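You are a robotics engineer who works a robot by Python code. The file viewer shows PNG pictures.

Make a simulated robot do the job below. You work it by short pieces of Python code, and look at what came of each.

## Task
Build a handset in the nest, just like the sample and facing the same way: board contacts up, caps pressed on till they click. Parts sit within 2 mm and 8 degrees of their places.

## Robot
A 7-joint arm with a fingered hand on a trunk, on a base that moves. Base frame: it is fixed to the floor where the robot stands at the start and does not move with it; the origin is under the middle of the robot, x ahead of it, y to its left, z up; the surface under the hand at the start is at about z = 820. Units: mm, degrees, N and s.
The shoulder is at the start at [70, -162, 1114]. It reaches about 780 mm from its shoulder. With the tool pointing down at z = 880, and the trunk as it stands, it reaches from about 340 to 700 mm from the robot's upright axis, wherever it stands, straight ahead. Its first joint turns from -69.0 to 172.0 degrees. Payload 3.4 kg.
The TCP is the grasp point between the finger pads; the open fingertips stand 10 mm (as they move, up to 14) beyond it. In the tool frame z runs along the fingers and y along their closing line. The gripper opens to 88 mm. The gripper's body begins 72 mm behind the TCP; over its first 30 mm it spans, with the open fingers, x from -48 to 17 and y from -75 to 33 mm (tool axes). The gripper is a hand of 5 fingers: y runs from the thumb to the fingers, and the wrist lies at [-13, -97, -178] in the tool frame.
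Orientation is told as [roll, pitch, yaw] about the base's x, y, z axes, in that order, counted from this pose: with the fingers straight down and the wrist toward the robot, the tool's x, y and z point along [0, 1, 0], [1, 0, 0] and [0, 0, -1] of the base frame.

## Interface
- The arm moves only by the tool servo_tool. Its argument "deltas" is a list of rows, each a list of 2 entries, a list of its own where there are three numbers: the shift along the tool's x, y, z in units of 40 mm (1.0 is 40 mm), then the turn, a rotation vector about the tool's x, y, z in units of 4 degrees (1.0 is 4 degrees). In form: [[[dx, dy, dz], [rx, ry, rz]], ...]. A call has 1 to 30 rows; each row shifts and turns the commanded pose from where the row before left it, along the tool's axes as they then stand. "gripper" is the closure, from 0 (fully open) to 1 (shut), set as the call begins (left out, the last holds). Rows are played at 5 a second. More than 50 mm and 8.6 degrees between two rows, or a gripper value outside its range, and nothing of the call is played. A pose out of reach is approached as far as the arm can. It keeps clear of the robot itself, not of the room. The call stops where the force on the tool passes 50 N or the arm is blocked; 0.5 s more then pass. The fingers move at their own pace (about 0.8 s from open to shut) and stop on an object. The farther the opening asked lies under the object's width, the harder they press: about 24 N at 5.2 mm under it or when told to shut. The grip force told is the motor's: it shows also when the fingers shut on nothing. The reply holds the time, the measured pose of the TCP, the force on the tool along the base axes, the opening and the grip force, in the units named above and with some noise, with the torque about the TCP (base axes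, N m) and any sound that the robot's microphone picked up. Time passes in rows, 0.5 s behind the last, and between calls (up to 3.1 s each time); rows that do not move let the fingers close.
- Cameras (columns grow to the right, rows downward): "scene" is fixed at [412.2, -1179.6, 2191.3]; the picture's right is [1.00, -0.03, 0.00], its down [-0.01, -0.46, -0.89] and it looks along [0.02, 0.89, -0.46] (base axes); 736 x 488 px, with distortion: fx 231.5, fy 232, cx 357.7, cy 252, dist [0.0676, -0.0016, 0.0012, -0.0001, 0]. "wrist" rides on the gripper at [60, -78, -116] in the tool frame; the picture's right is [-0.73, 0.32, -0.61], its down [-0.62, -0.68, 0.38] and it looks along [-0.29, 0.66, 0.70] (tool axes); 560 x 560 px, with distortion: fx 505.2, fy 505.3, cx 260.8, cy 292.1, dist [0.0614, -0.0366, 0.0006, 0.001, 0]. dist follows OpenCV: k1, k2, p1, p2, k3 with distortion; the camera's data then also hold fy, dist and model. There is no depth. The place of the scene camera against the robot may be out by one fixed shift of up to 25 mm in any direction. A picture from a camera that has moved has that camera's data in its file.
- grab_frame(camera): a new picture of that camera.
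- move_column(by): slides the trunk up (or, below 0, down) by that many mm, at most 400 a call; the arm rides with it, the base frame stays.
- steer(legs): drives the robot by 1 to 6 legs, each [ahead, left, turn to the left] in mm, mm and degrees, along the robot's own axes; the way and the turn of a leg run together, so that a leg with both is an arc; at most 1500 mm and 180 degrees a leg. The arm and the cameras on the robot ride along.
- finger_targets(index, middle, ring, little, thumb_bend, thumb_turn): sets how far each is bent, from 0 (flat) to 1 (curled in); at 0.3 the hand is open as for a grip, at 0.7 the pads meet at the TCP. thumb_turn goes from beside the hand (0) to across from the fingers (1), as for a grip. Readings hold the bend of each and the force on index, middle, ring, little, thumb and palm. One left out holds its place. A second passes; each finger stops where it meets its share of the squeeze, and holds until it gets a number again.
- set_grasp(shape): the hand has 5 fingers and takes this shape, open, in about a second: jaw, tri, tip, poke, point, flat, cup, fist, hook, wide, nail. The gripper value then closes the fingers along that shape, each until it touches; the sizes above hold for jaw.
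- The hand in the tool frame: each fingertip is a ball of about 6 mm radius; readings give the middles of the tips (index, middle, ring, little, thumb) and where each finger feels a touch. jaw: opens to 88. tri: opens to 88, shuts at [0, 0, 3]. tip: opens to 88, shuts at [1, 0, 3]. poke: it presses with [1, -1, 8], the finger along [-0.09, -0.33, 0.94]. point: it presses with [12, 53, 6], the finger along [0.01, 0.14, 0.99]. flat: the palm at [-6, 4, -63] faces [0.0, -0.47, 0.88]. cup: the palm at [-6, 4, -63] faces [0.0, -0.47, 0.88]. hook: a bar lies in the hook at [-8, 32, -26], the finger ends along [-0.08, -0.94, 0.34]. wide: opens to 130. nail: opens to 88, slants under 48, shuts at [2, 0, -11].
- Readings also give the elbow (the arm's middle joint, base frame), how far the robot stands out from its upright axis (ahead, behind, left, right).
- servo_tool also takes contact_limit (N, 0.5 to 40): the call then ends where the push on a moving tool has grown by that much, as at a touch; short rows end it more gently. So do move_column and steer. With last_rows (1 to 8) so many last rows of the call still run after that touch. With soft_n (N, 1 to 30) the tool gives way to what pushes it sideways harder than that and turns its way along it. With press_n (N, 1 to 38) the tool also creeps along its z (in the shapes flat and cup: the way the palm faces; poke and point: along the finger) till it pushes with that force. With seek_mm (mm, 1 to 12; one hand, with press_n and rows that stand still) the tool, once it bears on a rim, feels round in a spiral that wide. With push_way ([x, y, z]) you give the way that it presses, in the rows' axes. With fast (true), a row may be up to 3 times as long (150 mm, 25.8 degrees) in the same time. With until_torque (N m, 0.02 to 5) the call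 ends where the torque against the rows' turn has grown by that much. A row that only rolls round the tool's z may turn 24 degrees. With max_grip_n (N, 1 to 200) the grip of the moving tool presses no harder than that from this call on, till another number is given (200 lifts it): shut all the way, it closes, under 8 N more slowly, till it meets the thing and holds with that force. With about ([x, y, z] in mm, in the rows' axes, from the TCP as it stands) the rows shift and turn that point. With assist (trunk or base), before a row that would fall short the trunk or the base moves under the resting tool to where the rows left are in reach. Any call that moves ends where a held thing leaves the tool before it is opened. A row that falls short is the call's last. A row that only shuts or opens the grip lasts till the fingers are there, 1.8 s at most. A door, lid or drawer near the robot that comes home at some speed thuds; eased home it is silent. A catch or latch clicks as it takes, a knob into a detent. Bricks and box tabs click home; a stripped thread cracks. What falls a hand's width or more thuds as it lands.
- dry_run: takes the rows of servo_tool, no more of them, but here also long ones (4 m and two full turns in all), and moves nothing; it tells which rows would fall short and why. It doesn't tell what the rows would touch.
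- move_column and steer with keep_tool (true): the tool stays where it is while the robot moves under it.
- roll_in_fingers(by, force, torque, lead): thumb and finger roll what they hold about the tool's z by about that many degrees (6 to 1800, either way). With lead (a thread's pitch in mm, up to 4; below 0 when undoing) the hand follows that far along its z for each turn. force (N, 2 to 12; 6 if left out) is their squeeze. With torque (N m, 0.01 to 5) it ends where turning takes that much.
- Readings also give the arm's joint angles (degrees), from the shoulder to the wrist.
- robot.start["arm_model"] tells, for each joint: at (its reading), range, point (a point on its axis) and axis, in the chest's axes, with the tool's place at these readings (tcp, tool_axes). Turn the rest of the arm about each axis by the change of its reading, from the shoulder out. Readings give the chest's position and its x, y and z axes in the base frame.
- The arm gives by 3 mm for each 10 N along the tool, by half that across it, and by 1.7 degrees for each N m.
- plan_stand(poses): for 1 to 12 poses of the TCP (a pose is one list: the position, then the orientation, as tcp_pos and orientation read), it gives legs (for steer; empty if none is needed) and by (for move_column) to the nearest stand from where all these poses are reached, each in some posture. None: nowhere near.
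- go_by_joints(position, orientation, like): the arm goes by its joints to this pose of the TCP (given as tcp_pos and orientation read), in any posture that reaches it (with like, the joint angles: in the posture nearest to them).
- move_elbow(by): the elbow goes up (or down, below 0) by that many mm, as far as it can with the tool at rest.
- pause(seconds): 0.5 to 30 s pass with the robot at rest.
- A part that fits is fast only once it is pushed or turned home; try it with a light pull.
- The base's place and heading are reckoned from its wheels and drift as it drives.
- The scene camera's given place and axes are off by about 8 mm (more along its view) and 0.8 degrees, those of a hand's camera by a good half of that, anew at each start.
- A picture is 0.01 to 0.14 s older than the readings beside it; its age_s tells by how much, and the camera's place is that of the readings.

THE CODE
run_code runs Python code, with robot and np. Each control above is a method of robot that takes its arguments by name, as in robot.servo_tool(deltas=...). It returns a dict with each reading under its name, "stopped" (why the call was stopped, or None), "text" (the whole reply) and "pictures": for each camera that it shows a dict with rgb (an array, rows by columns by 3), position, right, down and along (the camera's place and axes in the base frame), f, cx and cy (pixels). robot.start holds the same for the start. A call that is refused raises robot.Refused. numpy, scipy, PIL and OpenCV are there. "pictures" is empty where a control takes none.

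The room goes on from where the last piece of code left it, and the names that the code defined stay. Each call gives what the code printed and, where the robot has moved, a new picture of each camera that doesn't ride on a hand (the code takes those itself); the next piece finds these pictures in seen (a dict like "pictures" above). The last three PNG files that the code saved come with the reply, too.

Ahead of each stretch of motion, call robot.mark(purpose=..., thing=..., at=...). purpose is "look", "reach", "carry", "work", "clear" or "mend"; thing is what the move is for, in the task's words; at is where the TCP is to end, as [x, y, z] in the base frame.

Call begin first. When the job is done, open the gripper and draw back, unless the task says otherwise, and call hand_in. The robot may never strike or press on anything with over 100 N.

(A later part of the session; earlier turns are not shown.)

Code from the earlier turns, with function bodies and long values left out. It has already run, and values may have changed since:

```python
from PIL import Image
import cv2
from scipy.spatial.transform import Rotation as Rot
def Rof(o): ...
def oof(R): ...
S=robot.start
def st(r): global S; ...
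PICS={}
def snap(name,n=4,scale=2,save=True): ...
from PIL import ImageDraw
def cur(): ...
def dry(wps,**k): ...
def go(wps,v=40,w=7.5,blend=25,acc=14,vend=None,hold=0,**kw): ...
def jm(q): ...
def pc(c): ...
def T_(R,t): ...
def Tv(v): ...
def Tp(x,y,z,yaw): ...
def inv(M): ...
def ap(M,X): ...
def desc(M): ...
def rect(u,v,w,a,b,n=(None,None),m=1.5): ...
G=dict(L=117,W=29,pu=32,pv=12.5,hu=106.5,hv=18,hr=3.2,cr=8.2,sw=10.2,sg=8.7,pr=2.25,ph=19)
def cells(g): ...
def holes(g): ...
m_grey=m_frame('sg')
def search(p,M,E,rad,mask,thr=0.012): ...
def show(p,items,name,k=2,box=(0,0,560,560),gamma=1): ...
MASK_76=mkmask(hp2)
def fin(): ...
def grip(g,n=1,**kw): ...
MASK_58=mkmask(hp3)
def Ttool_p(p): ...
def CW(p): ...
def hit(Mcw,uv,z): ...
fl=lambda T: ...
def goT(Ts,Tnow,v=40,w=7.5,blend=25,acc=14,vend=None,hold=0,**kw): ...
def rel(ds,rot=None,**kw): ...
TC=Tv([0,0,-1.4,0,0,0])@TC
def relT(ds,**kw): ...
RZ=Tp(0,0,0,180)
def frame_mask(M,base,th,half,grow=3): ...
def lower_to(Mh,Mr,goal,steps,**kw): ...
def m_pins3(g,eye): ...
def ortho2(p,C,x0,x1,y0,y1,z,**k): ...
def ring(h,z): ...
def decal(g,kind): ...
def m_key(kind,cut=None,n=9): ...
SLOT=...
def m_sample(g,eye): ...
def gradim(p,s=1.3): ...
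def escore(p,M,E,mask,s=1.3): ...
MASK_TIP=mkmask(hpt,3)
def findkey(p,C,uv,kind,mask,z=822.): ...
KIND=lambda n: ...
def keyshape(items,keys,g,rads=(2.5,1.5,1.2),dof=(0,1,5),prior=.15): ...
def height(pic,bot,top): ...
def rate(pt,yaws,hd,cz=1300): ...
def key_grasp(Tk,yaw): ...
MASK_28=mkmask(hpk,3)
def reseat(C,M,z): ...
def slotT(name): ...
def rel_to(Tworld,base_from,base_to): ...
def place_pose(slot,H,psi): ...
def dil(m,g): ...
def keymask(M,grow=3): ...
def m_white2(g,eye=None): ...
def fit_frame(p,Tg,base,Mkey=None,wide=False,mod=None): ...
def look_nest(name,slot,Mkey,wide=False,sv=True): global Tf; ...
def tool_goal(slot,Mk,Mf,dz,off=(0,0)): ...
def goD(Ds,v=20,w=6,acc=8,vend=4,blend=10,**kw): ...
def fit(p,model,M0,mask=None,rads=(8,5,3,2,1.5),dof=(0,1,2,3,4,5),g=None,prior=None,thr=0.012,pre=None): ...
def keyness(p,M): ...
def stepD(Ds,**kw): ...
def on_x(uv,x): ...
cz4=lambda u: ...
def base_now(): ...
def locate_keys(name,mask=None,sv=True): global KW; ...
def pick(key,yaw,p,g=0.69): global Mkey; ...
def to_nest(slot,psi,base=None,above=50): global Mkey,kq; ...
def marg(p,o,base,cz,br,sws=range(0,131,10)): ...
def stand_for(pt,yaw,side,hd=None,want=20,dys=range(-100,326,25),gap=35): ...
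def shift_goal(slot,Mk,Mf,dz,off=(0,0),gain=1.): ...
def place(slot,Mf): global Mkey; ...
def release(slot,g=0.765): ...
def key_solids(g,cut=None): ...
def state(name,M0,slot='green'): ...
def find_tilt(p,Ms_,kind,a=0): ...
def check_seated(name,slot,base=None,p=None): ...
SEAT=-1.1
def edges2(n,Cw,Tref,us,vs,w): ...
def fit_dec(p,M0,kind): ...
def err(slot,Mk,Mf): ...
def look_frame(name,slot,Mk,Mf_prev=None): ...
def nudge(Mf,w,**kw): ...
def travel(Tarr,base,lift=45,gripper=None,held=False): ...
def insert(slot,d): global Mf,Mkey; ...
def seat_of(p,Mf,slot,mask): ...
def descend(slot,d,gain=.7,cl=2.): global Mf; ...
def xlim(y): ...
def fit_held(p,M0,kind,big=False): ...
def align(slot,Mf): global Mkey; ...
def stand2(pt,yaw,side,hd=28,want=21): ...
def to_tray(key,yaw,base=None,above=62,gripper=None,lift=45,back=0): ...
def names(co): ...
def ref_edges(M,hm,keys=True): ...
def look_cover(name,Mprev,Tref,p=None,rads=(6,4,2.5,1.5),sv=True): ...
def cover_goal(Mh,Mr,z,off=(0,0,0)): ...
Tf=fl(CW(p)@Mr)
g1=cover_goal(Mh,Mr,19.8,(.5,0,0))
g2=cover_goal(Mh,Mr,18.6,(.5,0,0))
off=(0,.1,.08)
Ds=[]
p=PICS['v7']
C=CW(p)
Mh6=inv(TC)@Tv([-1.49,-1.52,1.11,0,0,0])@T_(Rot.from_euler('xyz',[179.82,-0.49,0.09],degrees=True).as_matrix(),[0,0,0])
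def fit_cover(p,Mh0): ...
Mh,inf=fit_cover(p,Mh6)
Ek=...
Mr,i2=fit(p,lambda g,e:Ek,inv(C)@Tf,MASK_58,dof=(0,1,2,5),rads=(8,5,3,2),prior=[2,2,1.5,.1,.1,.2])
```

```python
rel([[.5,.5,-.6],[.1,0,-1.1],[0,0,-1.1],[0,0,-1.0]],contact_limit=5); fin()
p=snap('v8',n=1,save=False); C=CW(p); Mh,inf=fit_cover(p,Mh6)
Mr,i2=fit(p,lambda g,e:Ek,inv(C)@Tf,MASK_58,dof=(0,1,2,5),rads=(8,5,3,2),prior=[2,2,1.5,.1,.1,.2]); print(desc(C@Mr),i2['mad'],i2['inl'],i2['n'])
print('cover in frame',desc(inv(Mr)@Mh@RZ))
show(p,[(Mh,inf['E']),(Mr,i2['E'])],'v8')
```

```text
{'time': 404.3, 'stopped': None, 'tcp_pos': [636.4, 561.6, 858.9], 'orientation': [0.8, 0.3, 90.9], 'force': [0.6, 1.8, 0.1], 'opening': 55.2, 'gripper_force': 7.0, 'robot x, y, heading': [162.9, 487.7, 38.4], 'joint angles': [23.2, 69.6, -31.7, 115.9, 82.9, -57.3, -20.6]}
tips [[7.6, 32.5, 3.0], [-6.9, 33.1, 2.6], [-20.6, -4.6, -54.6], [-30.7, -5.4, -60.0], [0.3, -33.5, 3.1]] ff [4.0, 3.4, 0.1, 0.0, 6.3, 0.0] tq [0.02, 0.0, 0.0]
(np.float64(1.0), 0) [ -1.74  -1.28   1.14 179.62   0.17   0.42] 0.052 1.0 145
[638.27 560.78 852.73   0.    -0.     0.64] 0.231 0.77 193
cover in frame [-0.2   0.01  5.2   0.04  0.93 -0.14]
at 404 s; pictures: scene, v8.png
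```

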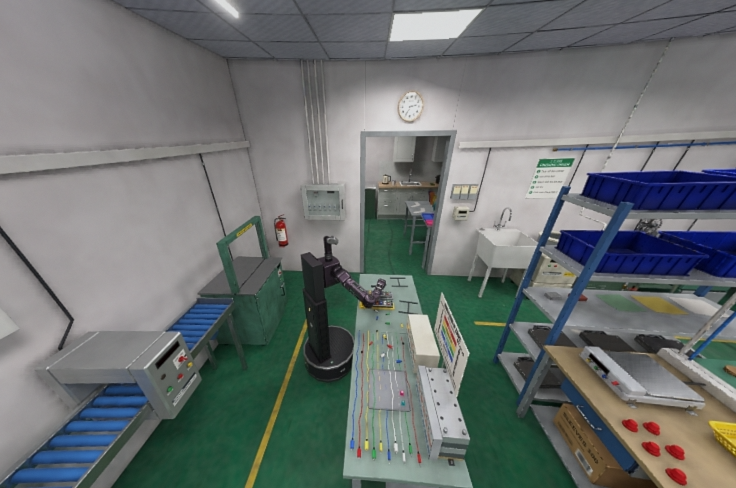

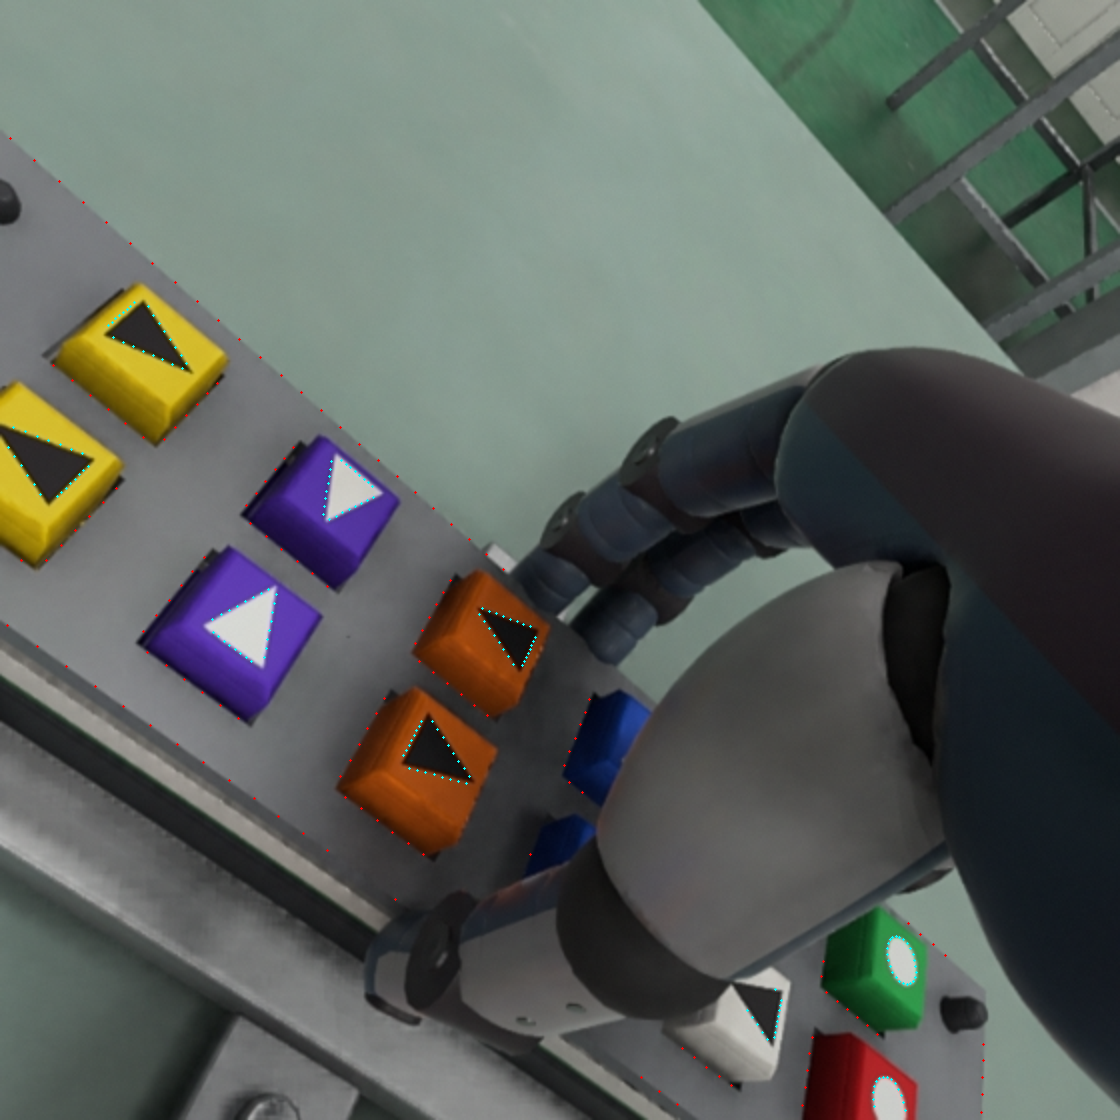

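```python
robot.mark(purpose='work',thing='grey cover',at=[636.5,562,856.5])
rel([[.2,.4,-.8],[0,0,-.8],[0,0,-.7]],contact_limit=4); fin()
p=snap('v9',n=1,save=False); C=CW(p); Mh,inf=fit_cover(p,Mh6)
Mr,i2=fit(p,lambda g,e:Ek,inv(C)@Tf,MASK_58,dof=(0,1,2,5),rads=(8,5,3,2),prior=[2,2,1.5,.1,.1,.2]); print(desc(C@Mr),i2['mad'],i2['inl'],i2['n'])
print('cover in frame',desc(inv(Mr)@Mh@RZ))
```

```text
{'time': 405.6, 'stopped': "stopped in row 3: the force on the tool changed by as much as was asked; the commanded pose now lies on the row's line, as far along as the tool got", 'tcp_pos': [637.3, 563.9, 858.7], 'orientation': [0.6, 0.0, 90.9], 'force': [-0.1, -0.2, 0.6], 'opening': 47.5, 'gripper_force': 7.5, 'robot x, y, heading': [162.9, 487.7, 38.4], 'joint angles': [23.1, 69.5, -31.7, 115.7, 82.9, -57.1, -20.8]}
tips [[8.4, 29.7, 4.1], [-7.1, 29.0, 2.6], [-20.6, -4.6, -54.6], [-30.7, -5.4, -60.0], [1.7, -29.4, 3.3]] ff [3.2, 3.3, 0.0, 0.1, 6.1, 0.0] tq [-0.02, 0.0, 0.0]
(np.float64(0.5), 0) [  -1.79   -1.13    2.22 -179.42   -0.61    0.23] 0.058 0.99 140
[638.69 560.91 852.71   0.     0.     0.8 ] 0.302 0.86 185
cover in frame [ 0.32  0.89  3.68 -0.65  0.02 -0.14]
at 406 s; pictures: scene
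```

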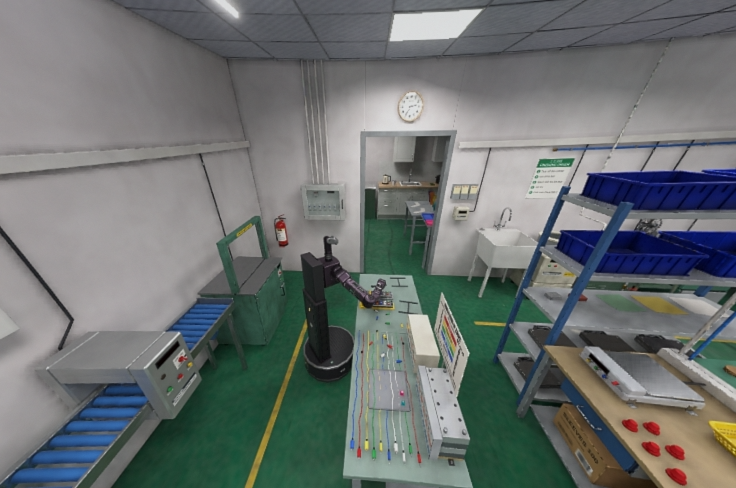

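```python
robot.mark(purpose='clear',thing='grey cover',at=S['tcp_pos'])
grip(.17)
p=snap('v10',n=1,save=False); C=CW(p)
def mod_cov(g,eye):
    out=[rect(0,0,0,g['L'],g['W'],(60,18))]
    for u,v in cells(g):
        E=rect(u,v,0,9,9,(6,6),2); c=E[:,:2]-[u,v]; nrm=np.where(np.abs(c)>8.9,np.sign(c),0); out.append(E[(nrm*(eye[:2]-E[:,:2])).sum(1)>0])
    return np.vstack(out)
Mh,inf=fit(p,mod_cov,Mh,MASK_76,rads=(6,4,2.5,1.5),prior=[2,2,2,1,1,1]); print(desc(C@Mh),inf['mad'],inf['inl'])
Mr,i2=fit(p,lambda g,e:Ek,inv(C)@Tf,MASK_76,dof=(0,1,2,5),rads=(8,5,3,2),prior=[2,2,1.5,.1,.1,.2]); print(desc(C@Mr),i2['mad'],i2['inl'],i2['n'])
print('cover in frame',desc(inv(Mr)@Mh@RZ))
show(p,[(Mh,inf['E'])],'v10')
```

```text
{'time': 407.6, 'stopped': None, 'tcp_pos': [636.1, 561.8, 858.8], 'orientation': [0.7, 0.1, 90.9], 'force': [0.3, -0.9, -0.4], 'opening': 74.4, 'gripper_force': 0.1, 'robot x, y, heading': [162.9, 487.7, 38.4], 'joint angles': [23.0, 69.7, -31.6, 115.7, 83.1, -57.0, -21.0]}
tips [[7.8, 41.9, 3.9], [-7.4, 42.6, 3.4], [-21.0, -5.3, -46.8], [-30.9, -6.8, -51.5], [0.2, -44.5, 3.2]] ff [0.1, 0.0, 0.0, 0.1, 0.1, 0.0] tq [0.05, 0.01, -0.02]
[ 637.86  561.31  855.61   -0.09    0.1  -179.43] 0.054 0.99
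[637.76 560.45 852.55  -0.     0.     0.7 ] 0.339 0.82 193
cover in frame [ 0.11  0.87  3.06  0.09 -0.1  -0.14]
at 408 s; pictures: scene, v10.png
```

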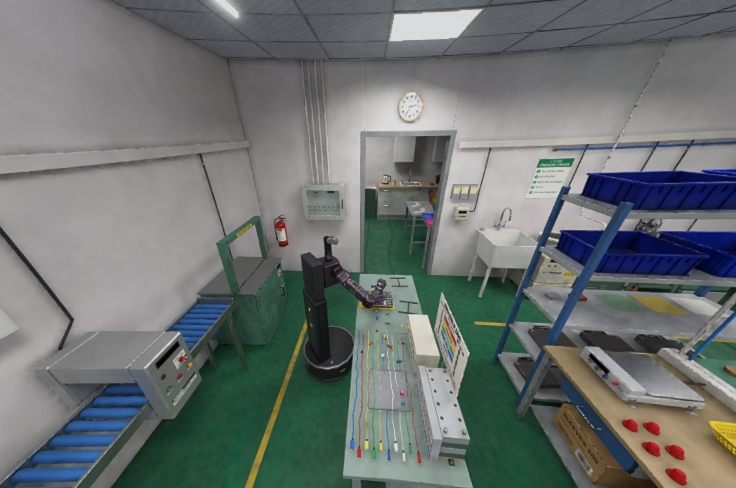

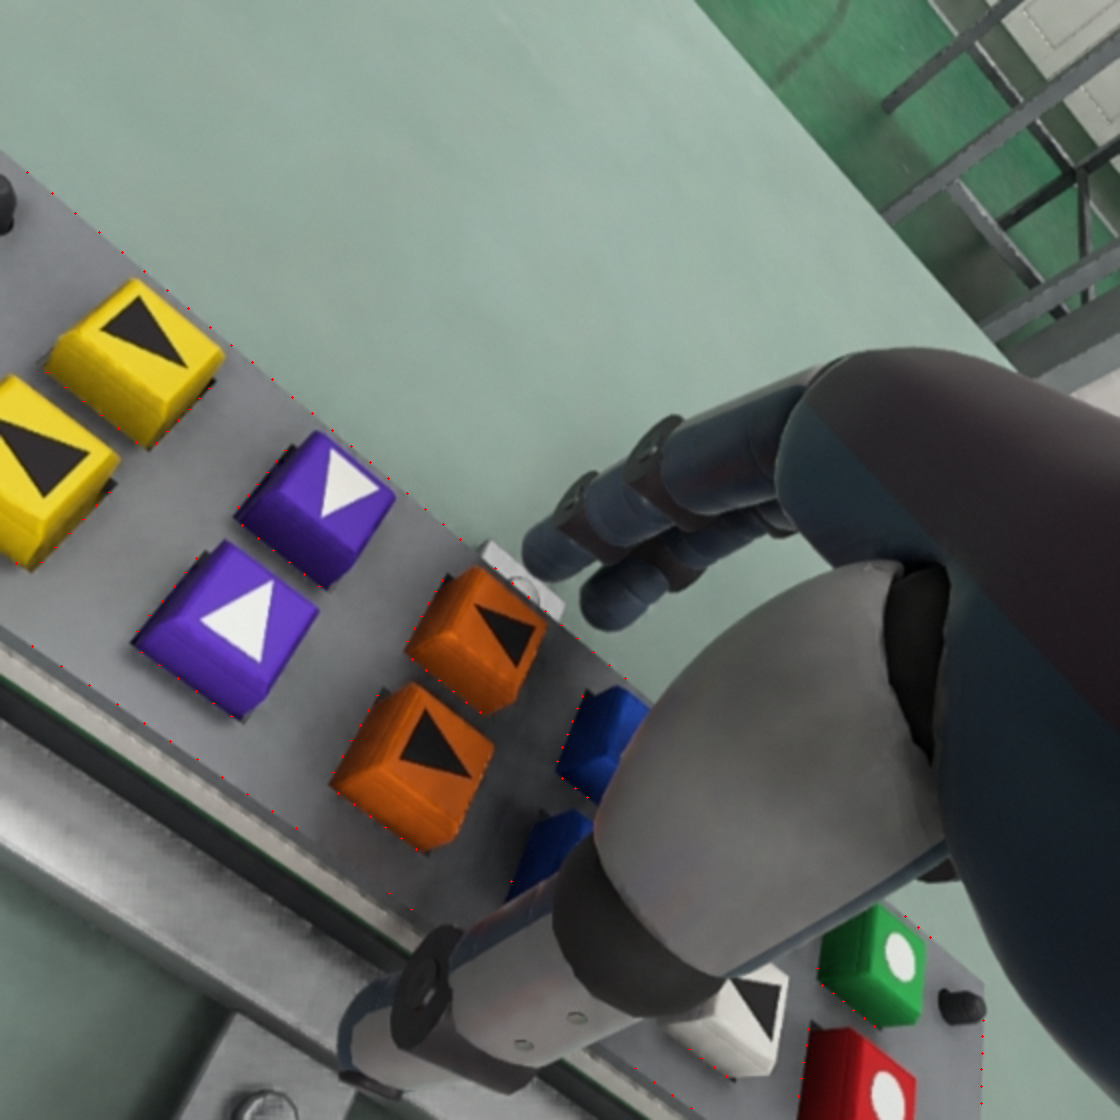

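```python
Tcov=fl(C@Mh@RZ); print(desc(Tcov))
items=[('n_whiteL',(443,462)),('n_whiteL',(484,497)),('a2',(72,459)),('a2',(121,473)),('v0',(433,535)),('t_white1',(318,190)),('t_orange1',(268,40)),('t_purple1',(348,99)),('t_purple2',(264,85)),('t_purple2',(410,100))]
Wd=Image.new('RGB',(400*4,400*3))
for i,(n,(u,v)) in enumerate(items):
    im=(255*(PICS[n]['rgb']/255.)**.5).astype(np.uint8); I=Image.fromarray(im).crop((u-25,v-25,u+25,v+25)).resize((400,400),Image.BICUBIC); ImageDraw.Draw(I).text((5,5),n,fill=(255,0,0)); Wd.paste(I,(i%4*400,i//4*400))
Wd.save('dbg.png')
names_=['start','e0','k0','t_white2']
Wd=Image.new('RGB',(1120,1120))
for i,n in enumerate(names_):
    I=Image.fromarray(PICS[n]['rgb']); ImageDraw.Draw(I).text((5,5),n,fill=(255,0,0)); Wd.paste(I,(i%2*560,i//2*560))
Wd.save('dbg2.png')
```

```text
[637.86 561.31 855.61   0.     0.     0.57]
at 408 s; pictures: dbg.png, dbg2.png
```

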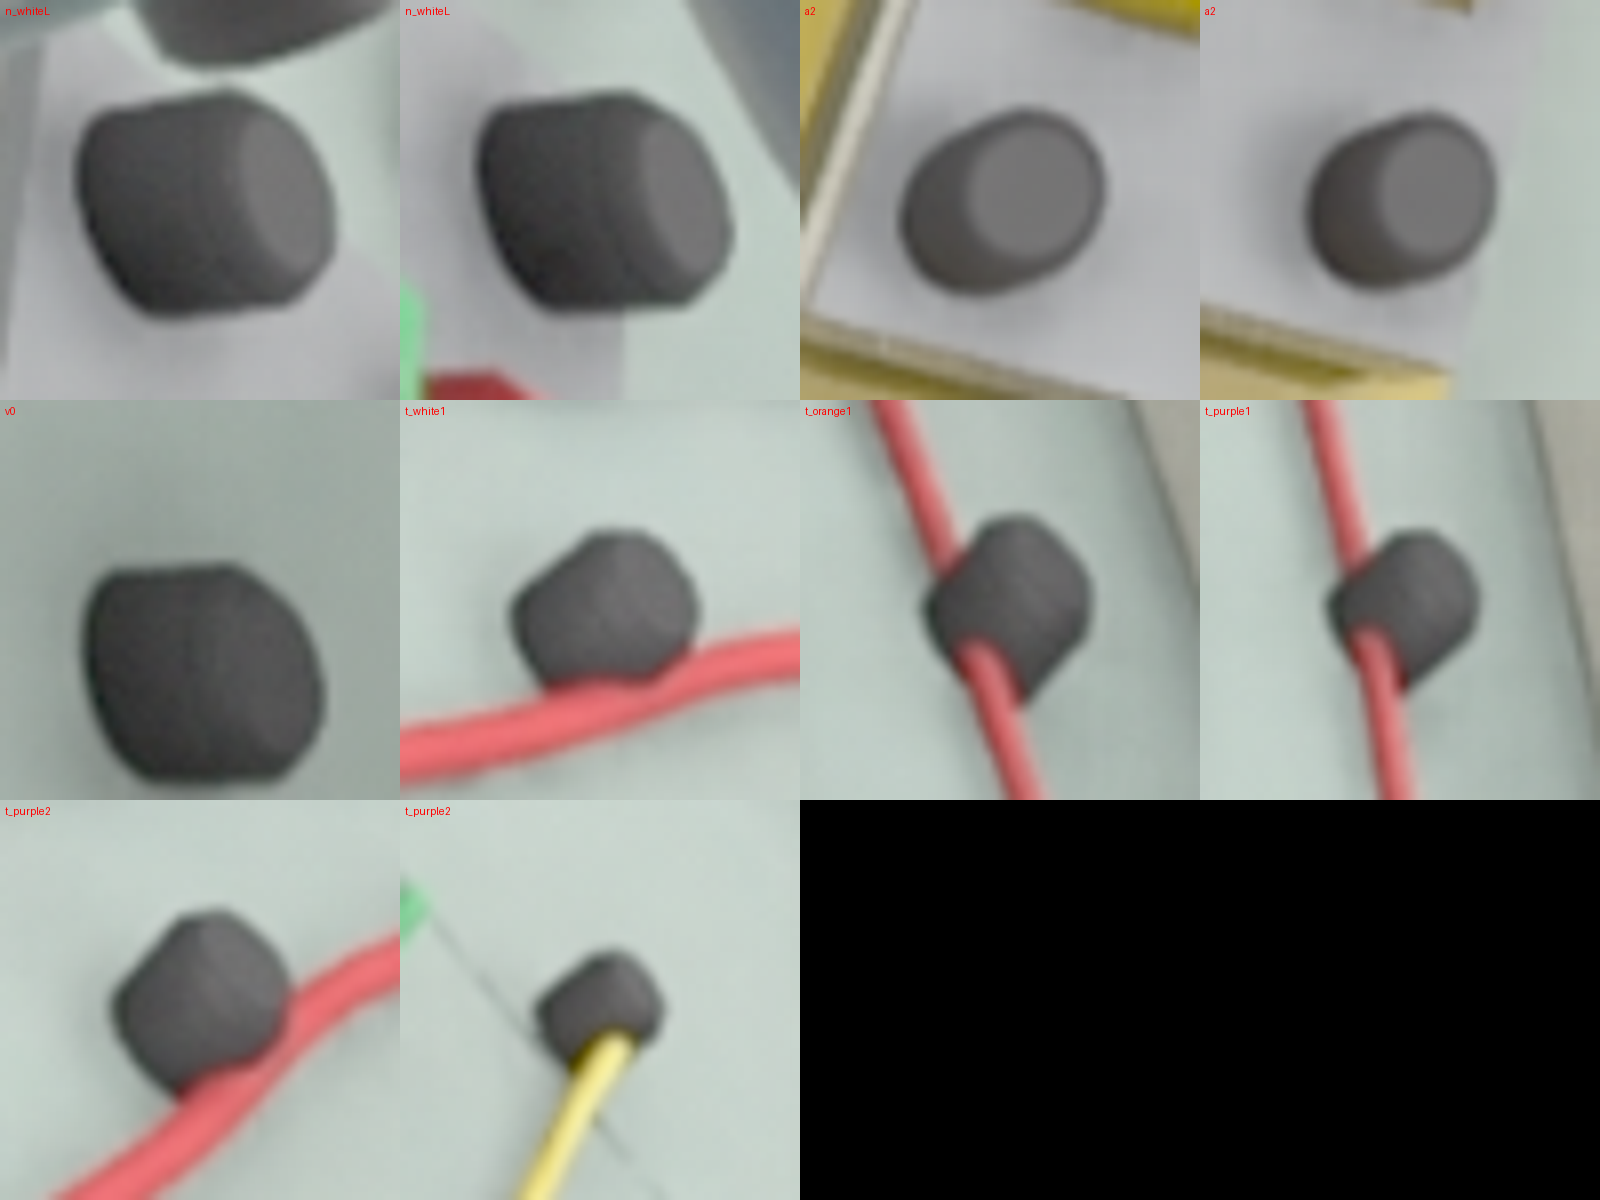

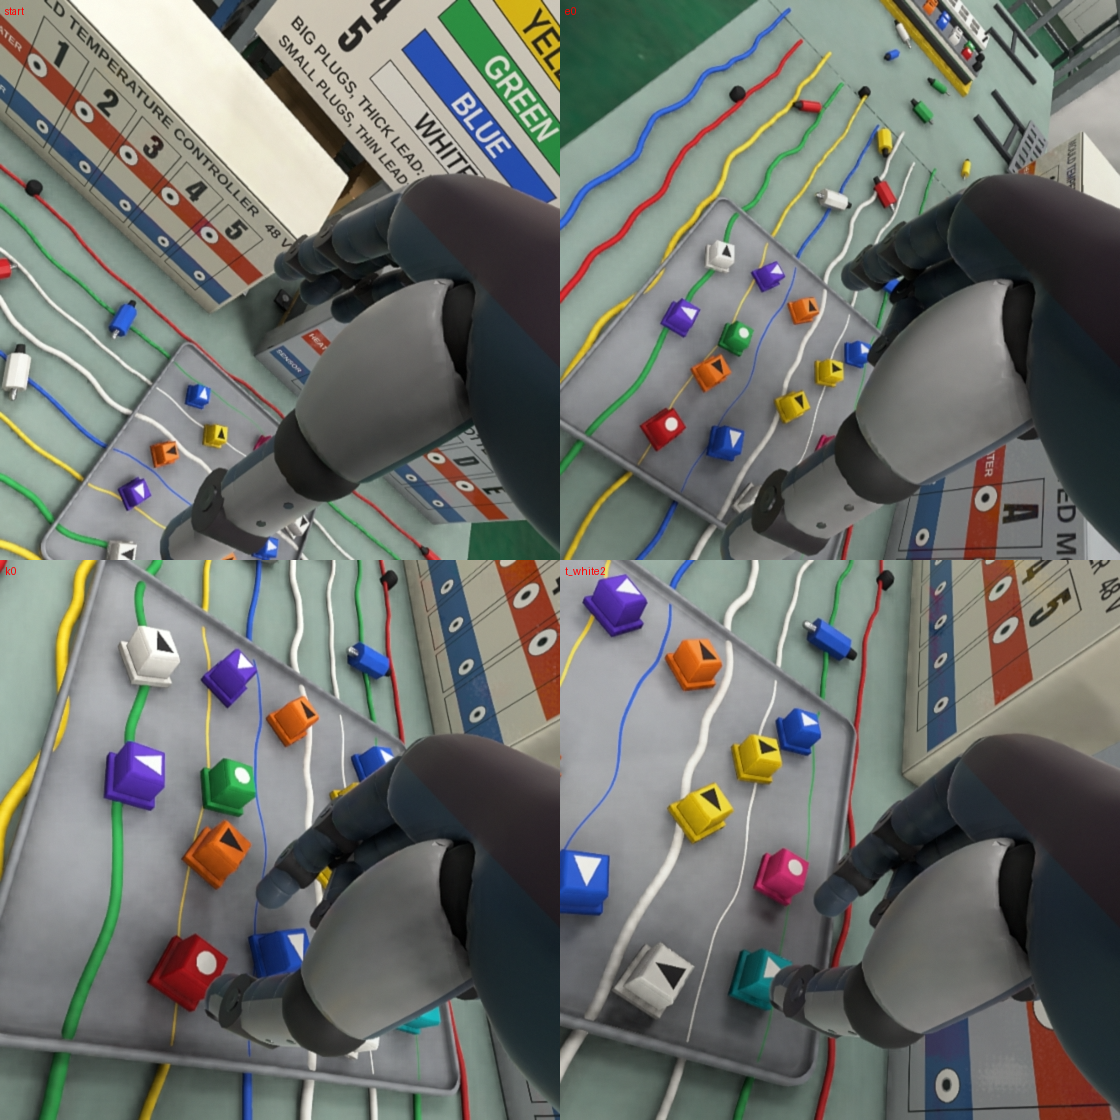

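```python
from scipy.spatial import ConvexHull
CAP=dict(R=7.,h1=10.,r2=5.3,H=13.)
def cap_pts(c,n=40):
    a=np.arange(n)*2*np.pi/n
    return np.vstack([np.c_[r*np.cos(a),r*np.sin(a),np.full(n,z)] for r,z in [(c['R'],0),(c['R'],c['h1']),(c['r2'],c['H'])]])
def m_cap(c=None,top=False,zmin=-1):
    def f(g,eye):
        cc=c or CAP; P=cap_pts(cc); ax=np.array([0,0,cc['H']/2])-eye; ax/=np.linalg.norm(ax); e1=np.cross(ax,[0,0,1.]); e1/=np.linalg.norm(e1); e2=np.cross(ax,e1)
        d=P-eye; uv=np.c_[d@e1,d@e2]/(d@ax)[:,None]; hv=ConvexHull(uv).vertices; out=[]
        for i,j in zip(hv,np.roll(hv,-1)):
            L=np.linalg.norm(P[j]-P[i]); n=max(1,int(L/1.1)); t=(np.arange(n)+.5)/n
            out.append(np.c_[P[i]+t[:,None]*(P[j]-P[i]),np.tile((P[j]-P[i])/L,(n,1))])
        E=np.vstack(out); return E[E[:,2]>zmin]
    return f
def blob(p,uv,r=22):
    "middle of the dark spot near uv"
    u,v=map(int,uv); g=p['rgb'].astype(float).max(2); u0,v0=max(u-r,0),max(v-r,0); sub=g[v0:v+r,u0:u+r]; m=sub<(sub.min()+np.median(sub))/2*0+75
    n,lab,stt,cen=cv2.connectedComponentsWithStats(m.astype(np.uint8)); k=1+np.argmax(stt[1:,4]); return cen[k]+[u0,v0]
def fit_cap_size(n,uv,z0):
    p=PICS[n]; C=CW(p); c=dict(CAP); P=hit(C,np.array([blob(p,uv)]),z0+6)[0]; x=np.array([P[0],P[1],c['R'],c['h1'],c['r2'],c['H']])
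    for rad in (4,3,2,1.5,1.5):
        cc=dict(zip(c,x[2:])); M=inv(C)@Tp(x[0],x[1],z0,0); E=m_cap(cc)(G,inv(M)[:3,3]); ok,q,nn=search(p,M,E,rad,None,.01); q=q[ok]
        def res(x):
            cc=dict(zip(c,x[2:])); uv=pc(ap(inv(C)@Tp(x[0],x[1],z0,0),cap_pts(cc,90))); eq=ConvexHull(uv).equations; return (q@eq[:,:2].T+eq[:,2]).max(1)
        from scipy.optimize import least_squares
        s=least_squares(res,x,loss='soft_l1',f_scale=.2); x=s.x
    print(n,x.round(2),np.median(np.abs(s.fun)).round(2),len(q)); return x
fit_cap_size('v0',(433,544),820.3)
for n,uv in [('n_whiteL',(443,462)),('n_whiteL',(484,497)),('a2',(72,459)),('a2',(121,473))]: fit_cap_size(n,uv,853)
```

```text
v0 [895.52 230.7    7.14   8.97   5.27  11.66] 0.06 46
n_whiteL [758.99 415.99   7.27   9.07   5.66  11.65] 0.05 60
n_whiteL [757.41 379.1    7.3    8.93   5.51  11.72] 0.07 60
a2 [533.33 417.88   7.19   9.03   5.3   13.  ] 0.05 56
a2 [530.23 381.59   7.23   8.49   7.09   9.01] 0.03 56
at 408 s; pictures: none, as the robot has not moved
```

```python
CAP=dict(R=7.1,h1=9.,r2=5.3,H=11.8)
C=CW(PICS['v0']); print('box side (v0)',hit(C,np.array([[993/2,950/2],[998/2,1060/2],[1003/2,1115/2]]),820.3).round(),'bracket',hit(C,np.array([[955/2,1065/2],[965/2,1115/2]]),822).round())
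# older pictures: carry them into the present odometry through the tray keys' common frame
for n,uv,edge in [('t_orange1',(268,40),[[280,5],[355,222]]),('t_purple1',(348,99),[[355,31],[390,195]])]:
    q=PICS[n]; Cq=CW(q); c=hit(Cq,np.array([blob(q,uv)]),826.3)[0]; e=hit(Cq,np.array(edge,float),820.3); t=(e[1]-e[0])/np.linalg.norm(e[1]-e[0])
    print(n,'cap3',c.round(1),'edge',e.round(),'dist',np.cross(t,c-e[0])[2].round(1),'ang',np.degrees(np.arctan2(t[1],t[0])).round(1))
q=PICS['t_purple2']; Cq=CW(q); print('t_purple2',[hit(Cq,np.array([blob(q,uv,12)]),826.3)[0].round(1) for uv in [(264,85),(410,100)]])
q=PICS['t_white1']; Cq=CW(q); print('t_white1',hit(Cq,np.array([blob(q,(318,190))]),826.3)[0].round(1))
Image.fromarray(PICS['a2']['rgb']).resize((1120,1120),Image.BICUBIC).save('dbg.png')
bn=S['robot x, y, heading']; czn=S['chest position'][2]
for nm,pt in [('cap4',(895.5,230.7)),('cap1',(615,130)),('cap3',(800,26)),('cap2',(507,-68))]:
    print(nm,[(y,)+tuple(int(min(marg([pt[0],pt[1],z],[0,0,y],bn,czn,-1,range(30,121,10))[0] for z in (830,890))) for _ in [0]) for y in (-90,-60,-40,-20,0,20,45,70,90)])
for u,v in holes(G):
    pt=ap(Tcov,[[u,v,10]])[0]; print((u,v),pt.round(),[(y,int(min(marg(pt+[0,0,z],[0,0,y],bn,czn,-1,range(30,121,10))[0] for z in (0,40)))) for y in (45,60,75,90,105)])
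```

```text
box side (v0) [[968. 153. 820.]
 [930. 154. 820.]
 [913. 153. 820.]] bracket [[919. 182. 822.]
 [905. 177. 822.]]
t_orange1 cap3 [790.1   5.5 826.3] edge [[ 831.   63.  820.]
 [ 825. -145.  820.]] dist -39.1 ang -91.6
t_purple1 cap3 [796.7   5.4 826.3] edge [[838. 124. 820.]
 [836. -74. 820.]] dist -40.3 ang -90.6
t_purple2 [array([511.3, -78.2, 826.3]), array([618.9, 112.3, 826.3])]
t_white1 [492.2 -73.5 826.3]
cap4 [(-90, -99), (-60, 13), (-40, 23), (-20, 30), (0, 33), (20, 19), (45, -99), (70, -99), (90, -99)]
cap1 [(-90, 16), (-60, 19), (-40, 16), (-20, 14), (0, 8), (20, 11), (45, 14), (70, 16), (90, 7)]
cap3 [(-90, 8), (-60, 32), (-40, 23), (-20, 15), (0, 5), (20, -99), (45, -99), (70, -99), (90, -99)]
cap2 [(-90, 13), (-60, 7), (-40, 2), (-20, 0), (0, 3), (20, 8), (45, -99), (70, -99), (90, -99)]
(107, 18) [745. 580. 866.] [(45, 34), (60, 35), (75, 35), (90, 33), (105, 26)]
(107, -18) [745. 544. 866.] [(45, 34), (60, 35), (75, 34), (90, 31), (105, 23)]
(-107, 18) [531. 578. 866.] [(45, -99), (60, -99), (75, -99), (90, 2), (105, 8)]
(-107, -18) [531. 542. 866.] [(45, -99), (60, -99), (75, -99), (90, -99), (105, 6)]
at 408 s; pictures: dbg.png
```

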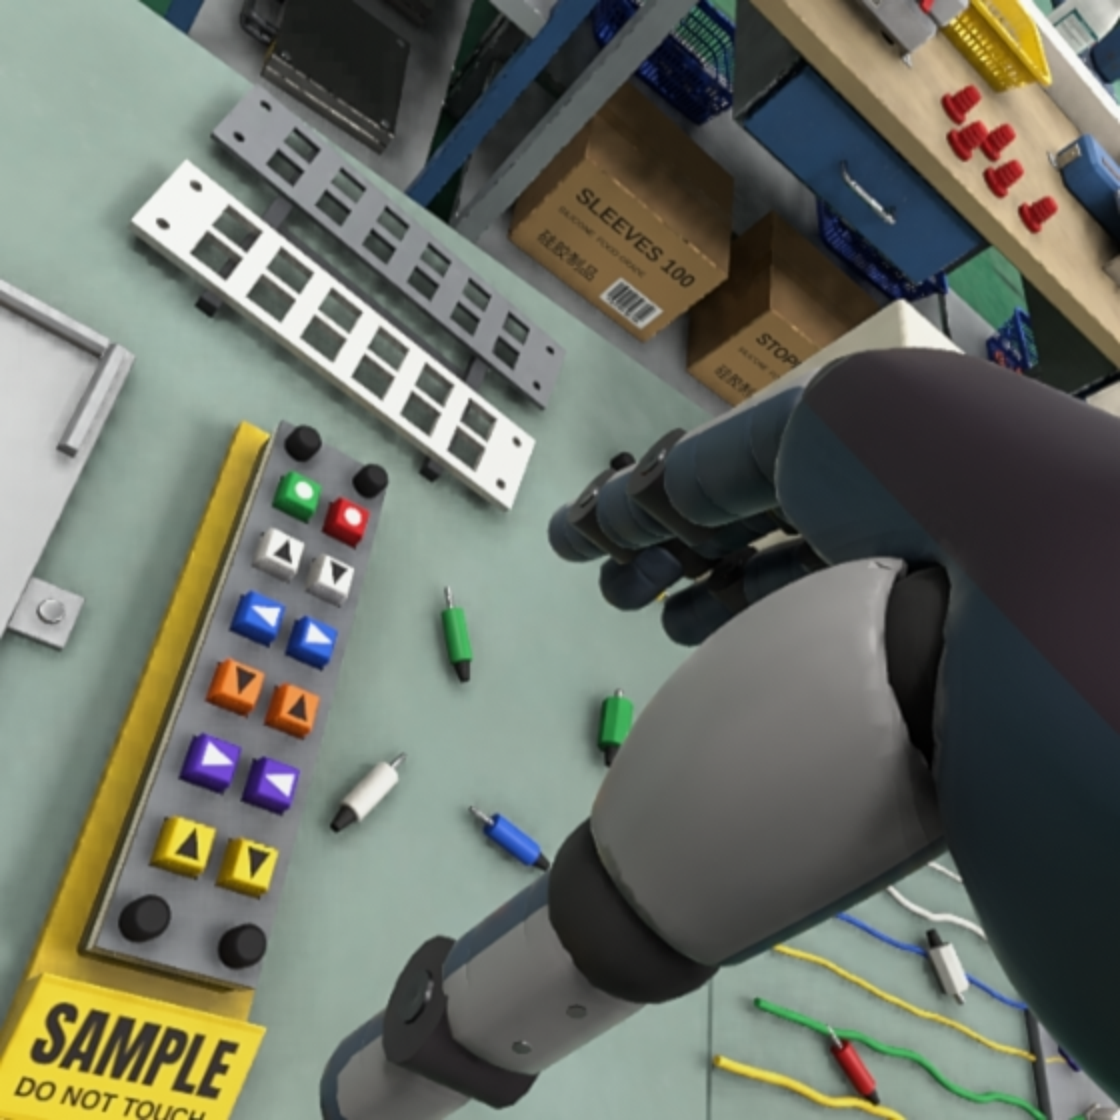

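```python
ZC=10.5; ZB=820.4
def cap_grasp(pt,yaw,lean=0):
    R=Rof([0,0,yaw])@Rot.from_euler('y',lean,degrees=True).as_matrix()
    return T_(R,np.array([pt[0],pt[1],pt[2]+ZC-3.2])-R@[0.3,0,3.2])
Tc4=cap_grasp([895.5,230.7,ZB],-15); pnow,Rnow=cur(); onow=oof(Rnow)
robot.mark(purpose='reach',thing='cap',at=Tc4[:3,3].tolist())
wps=[(pnow+[0,0,50],onow),(Tc4[:3,3]+[-25,10,70],[0,0,-15])]
print(dry(wps,acc=11,blend=18)); go(wps,acc=11,blend=18); print(S['elbow'])
st(robot.set_grasp(shape='tip'))
p=snap('w0',n=1,save=False); C=CW(p)
uv=pc(ap(inv(C),[[895.5,230.7,826]]))[0]; c=hit(C,np.array([blob(p,uv,30)]),ZB+5.9)[0]
M,inf=fit(p,m_cap(),inv(C)@Tp(c[0],c[1],ZB,0),MASK_TIP,dof=(0,1),rads=(4,2.5,1.5)); print(desc(C@M),inf['mad'],inf['inl'],inf['n'])
M2,inf=fit(p,m_cap(),M,MASK_TIP,dof=(0,1,2),rads=(2,1.5)); print(desc(C@M2),inf['mad'],inf['inl'],inf['n'])
show(p,[(M,m_cap())],'w0')
```

```text
(19, 'every row is in reach\nfingertips at the last pose, as now bent (base frame): [[913.0, 238.0, 898.0], [909.0, 223.0, 899.0], [859.0, 222.0, 949.0], [856.0, 213.0, 954.0], [828.0, 252.0, 899.0]]')
{'time': 411.8, 'stopped': None, 'tcp_pos': [870.9, 242.4, 899.4], 'orientation': [-0.2, -0.3, -14.8], 'force': [0.9, -0.7, 0.5], 'opening': 74.5, 'gripper_force': 0.1, 'robot x, y, heading': [162.9, 487.7, 38.4], 'joint angles': [16.4, 92.5, -32.8, 78.3, 64.3, -48.8, 55.4]}
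[529.7, 174.9, 1145.8]
{'time': 412.7, 'stopped': None, 'tcp_pos': [870.9, 242.5, 899.4], 'orientation': [-0.2, -0.3, -14.8], 'force': [0.3, -0.2, 0.8], 'opening': 77.6, 'gripper_force': 0.0, 'robot x, y, heading': [162.9, 487.7, 38.4], 'joint angles': [16.4, 92.5, -32.9, 78.3, 64.3, -48.7, 55.5]}
[896.07 233.1  820.4   -0.     0.    -0.  ] 0.059 1.0 62
[896.24 232.93 820.04  -0.     0.    -0.  ] 0.049 1.0 62
at 413 s; pictures: scene, w0.png
```

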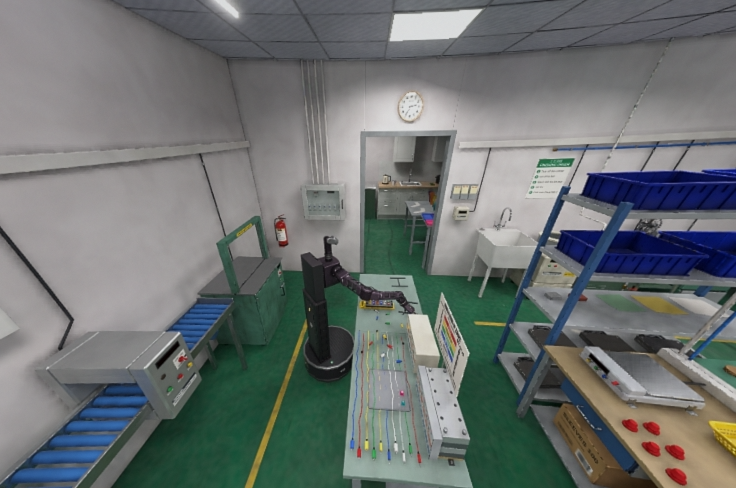

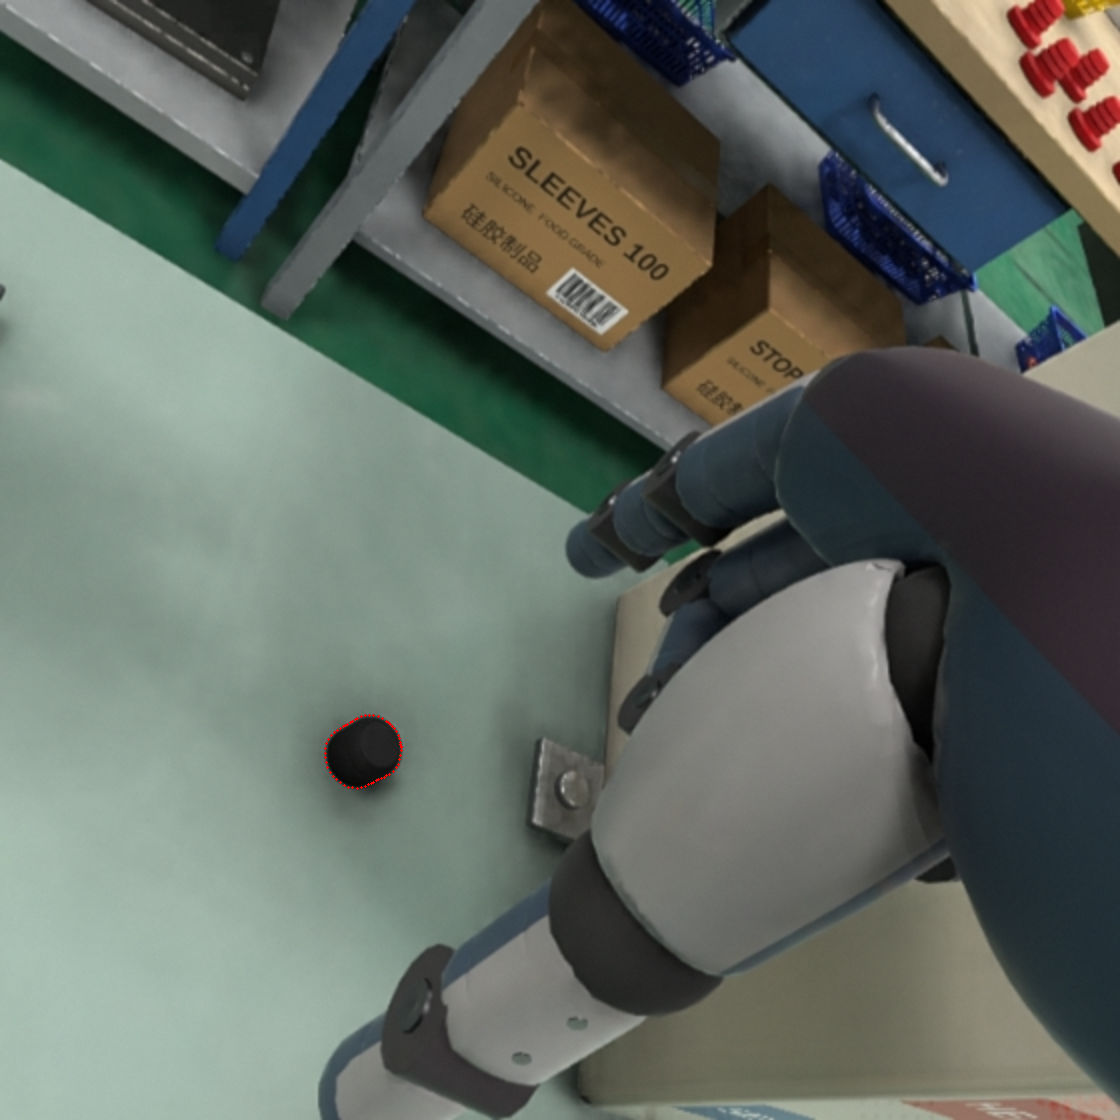

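```python
def cap_in_tool(name,Tc,mask,sv=True):
    p=snap(name,n=1,save=False); C=CW(p)
    M,inf=fit(p,m_cap(),inv(C)@Tc,mask,dof=(0,1),rads=(8,5,3,2)); M,inf=fit(p,m_cap(),M,mask,dof=(0,1,2),rads=(2,1.5),prior=[2,2,.8,1,1,1])
    print(name,'cap',desc(C@M)[:3],'in tool',desc(TC@M)[:3],inf['mad'],inf['inl'],inf['n'])
    if sv: show(p,[(M,m_cap())],name,k=5,box=(170,280,350,480),gamma=.55)
    return M,p
Tcap=Tp(896.1,233.0,ZB,0); Tg=cap_grasp(Tcap[:3,3],-15)
goT([Tp(0,0,30,0)@Tg,Tp(0,0,3,0)@Tg],Ttool_p(p),v=20,acc=8,vend=4,blend=12,gripper=.68); fin()
M,p=cap_in_tool('w1',Tcap,MASK_28)
```

```text
{'time': 416.8, 'stopped': None, 'tcp_pos': [896.2, 232.5, 836.3], 'orientation': [-0.1, -0.1, -15.3], 'force': [0.0, 0.4, -0.4], 'opening': 27.9, 'gripper_force': 0.0, 'robot x, y, heading': [162.9, 487.7, 38.4], 'joint angles': [21.0, 78.0, -30.2, 62.3, 58.0, -47.6, 44.7]}
tips [[0.7, 18.4, 3.3], [-7.2, -2.5, -39.4], [-21.2, -5.5, -46.2], [-30.9, -6.8, -51.5], [0.2, -20.2, 1.8]] ff [0.0, 0.0, 0.1, 0.1, 0.0, 0.0] tq [-0.01, -0.02, -0.03]
w1 cap [896.56 233.05 819.55] in tool [ 1.05  0.47 16.33] 0.079 1.0 56
at 417 s; pictures: scene, w1.png
```

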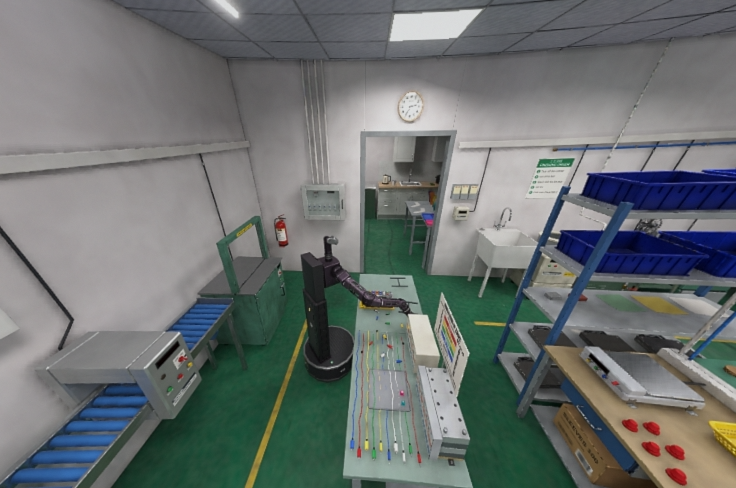

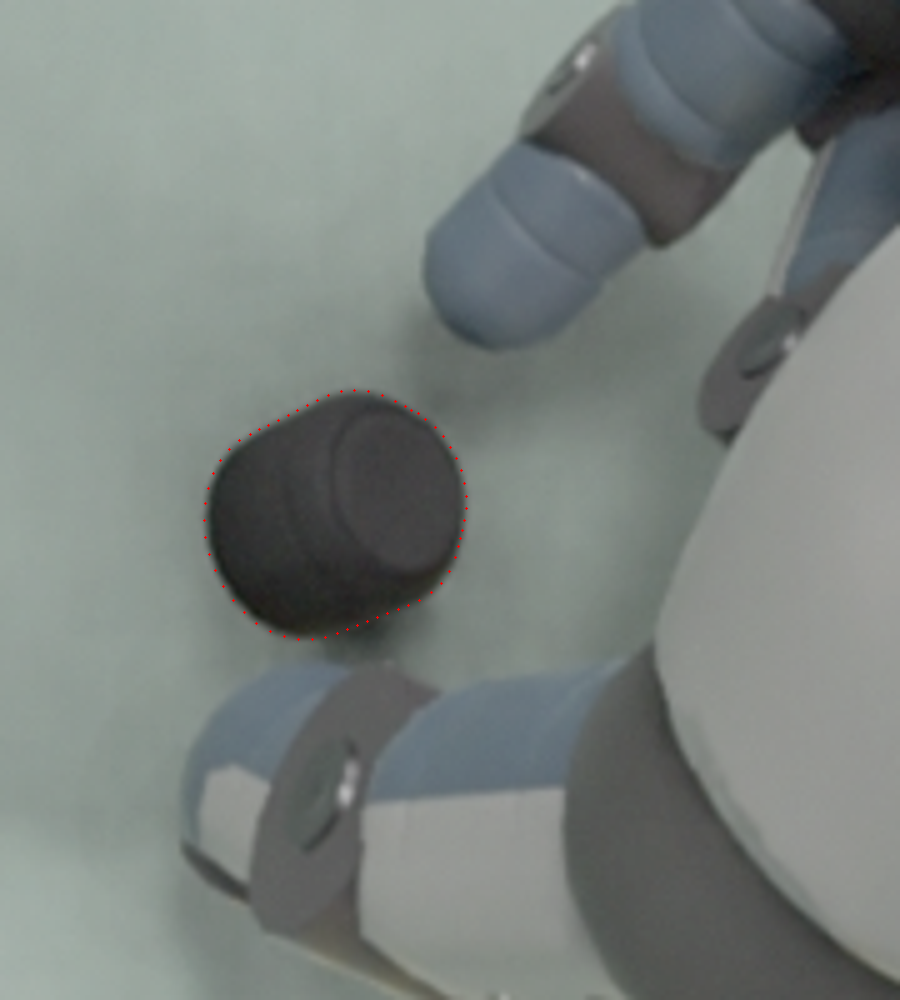

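```python
relT([[.5,.7,2.4],[0,0,1.8],[0,0,1.2]],contact_limit=2)
M,p=cap_in_tool('w2',Tcap,MASK_28)
```

```text
{'time': 417.6, 'stopped': None, 'tcp_pos': [897.1, 231.5, 832.2], 'orientation': [-0.1, -0.1, -15.3], 'force': [0.3, -0.2, 0.8], 'opening': 27.9, 'gripper_force': 0.1, 'robot x, y, heading': [162.9, 487.7, 38.4], 'joint angles': [21.5, 77.2, -30.2, 61.4, 57.6, -47.4, 44.2]}
w2 cap [896.24 232.41 819.87] in tool [ 0.68 -0.56 12.31] 0.089 1.0 62
at 418 s; pictures: scene, w2.png
```

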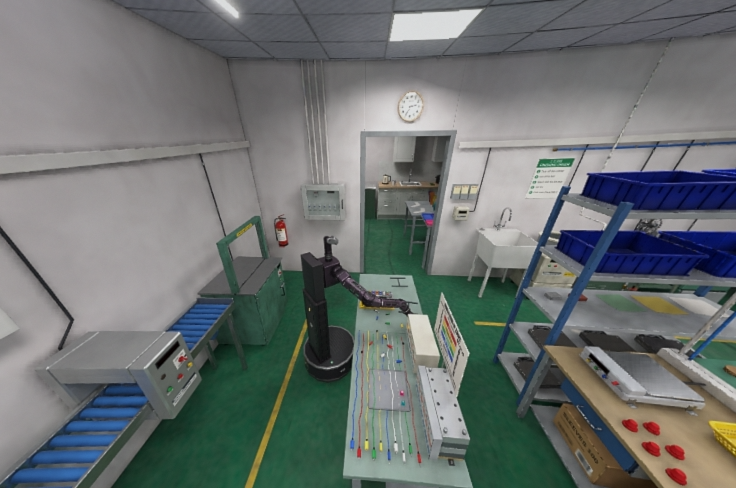

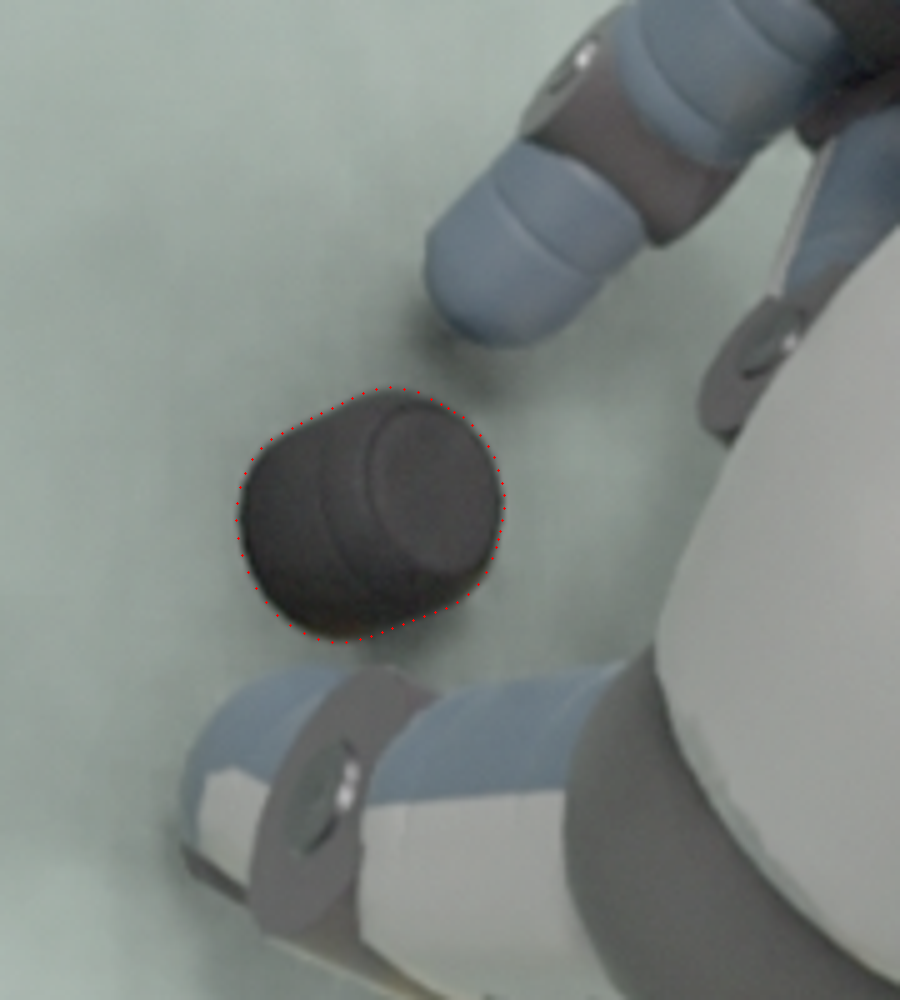

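```python
relT([[0,0,1.2],[0,0,1.0]],contact_limit=2); fin()
M,p=cap_in_tool('w2',Tcap,MASK_28,sv=False)
h=desc(TC@M)
if h[2]<11.2 and abs(h[0]-.3)<1.6:
    grip(1.0,max_grip_n=6); print(S.get('touch'))
    p=snap('w3',n=1,save=False)
    Image.fromarray((255*(p['rgb']/255.)**.55).astype(np.uint8)).crop((170,280,350,480)).resize((900,1000),Image.BICUBIC).save('w3.png')
```

```text
{'time': 418.5, 'stopped': None, 'tcp_pos': [897.0, 232.3, 830.5], 'orientation': [-0.1, -0.2, -15.3], 'force': [-0.1, 1.1, 1.6], 'opening': 28.2, 'gripper_force': 0.1, 'robot x, y, heading': [162.9, 487.7, 38.4], 'joint angles': [21.5, 76.8, -30.3, 60.8, 57.4, -47.1, 43.9]}
tips [[-0.4, 19.9, 2.8], [-7.2, -2.5, -39.4], [-21.2, -5.5, -46.2], [-30.9, -6.8, -51.5], [0.1, -20.8, 2.5]] ff [1.6, 0.0, 0.0, 0.0, 0.1, 0.0] tq [-0.04, -0.01, 0.0]
w2 cap [896.08 233.28 819.64] in tool [ 0.79 -0.95 10.07] 0.091 1.0 60
{'time': 420.3, 'stopped': None, 'tcp_pos': [896.8, 232.4, 830.6], 'orientation': [-0.1, -0.2, -15.3], 'force': [0.8, 0.8, 1.6], 'opening': 9.5, 'gripper_force': 5.6, 'robot x, y, heading': [162.9, 487.7, 38.4], 'joint angles': [21.6, 76.8, -30.3, 60.8, 57.4, -47.1, 43.9]}
tips [[0.4, 9.1, 3.2], [-6.3, -3.0, -43.4], [-20.9, -4.8, -49.6], [-30.3, -6.9, -55.2], [-0.2, -12.5, 2.3]] ff [7.7, 0.0, 0.0, 0.1, 5.5, 0.0] tq [0.0, -0.02, -0.01]
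[[1.1, 7.9, 4.9], None, None, None, [0.5, -8.3, 1.4]]
at 420 s; pictures: scene, w3.png
```

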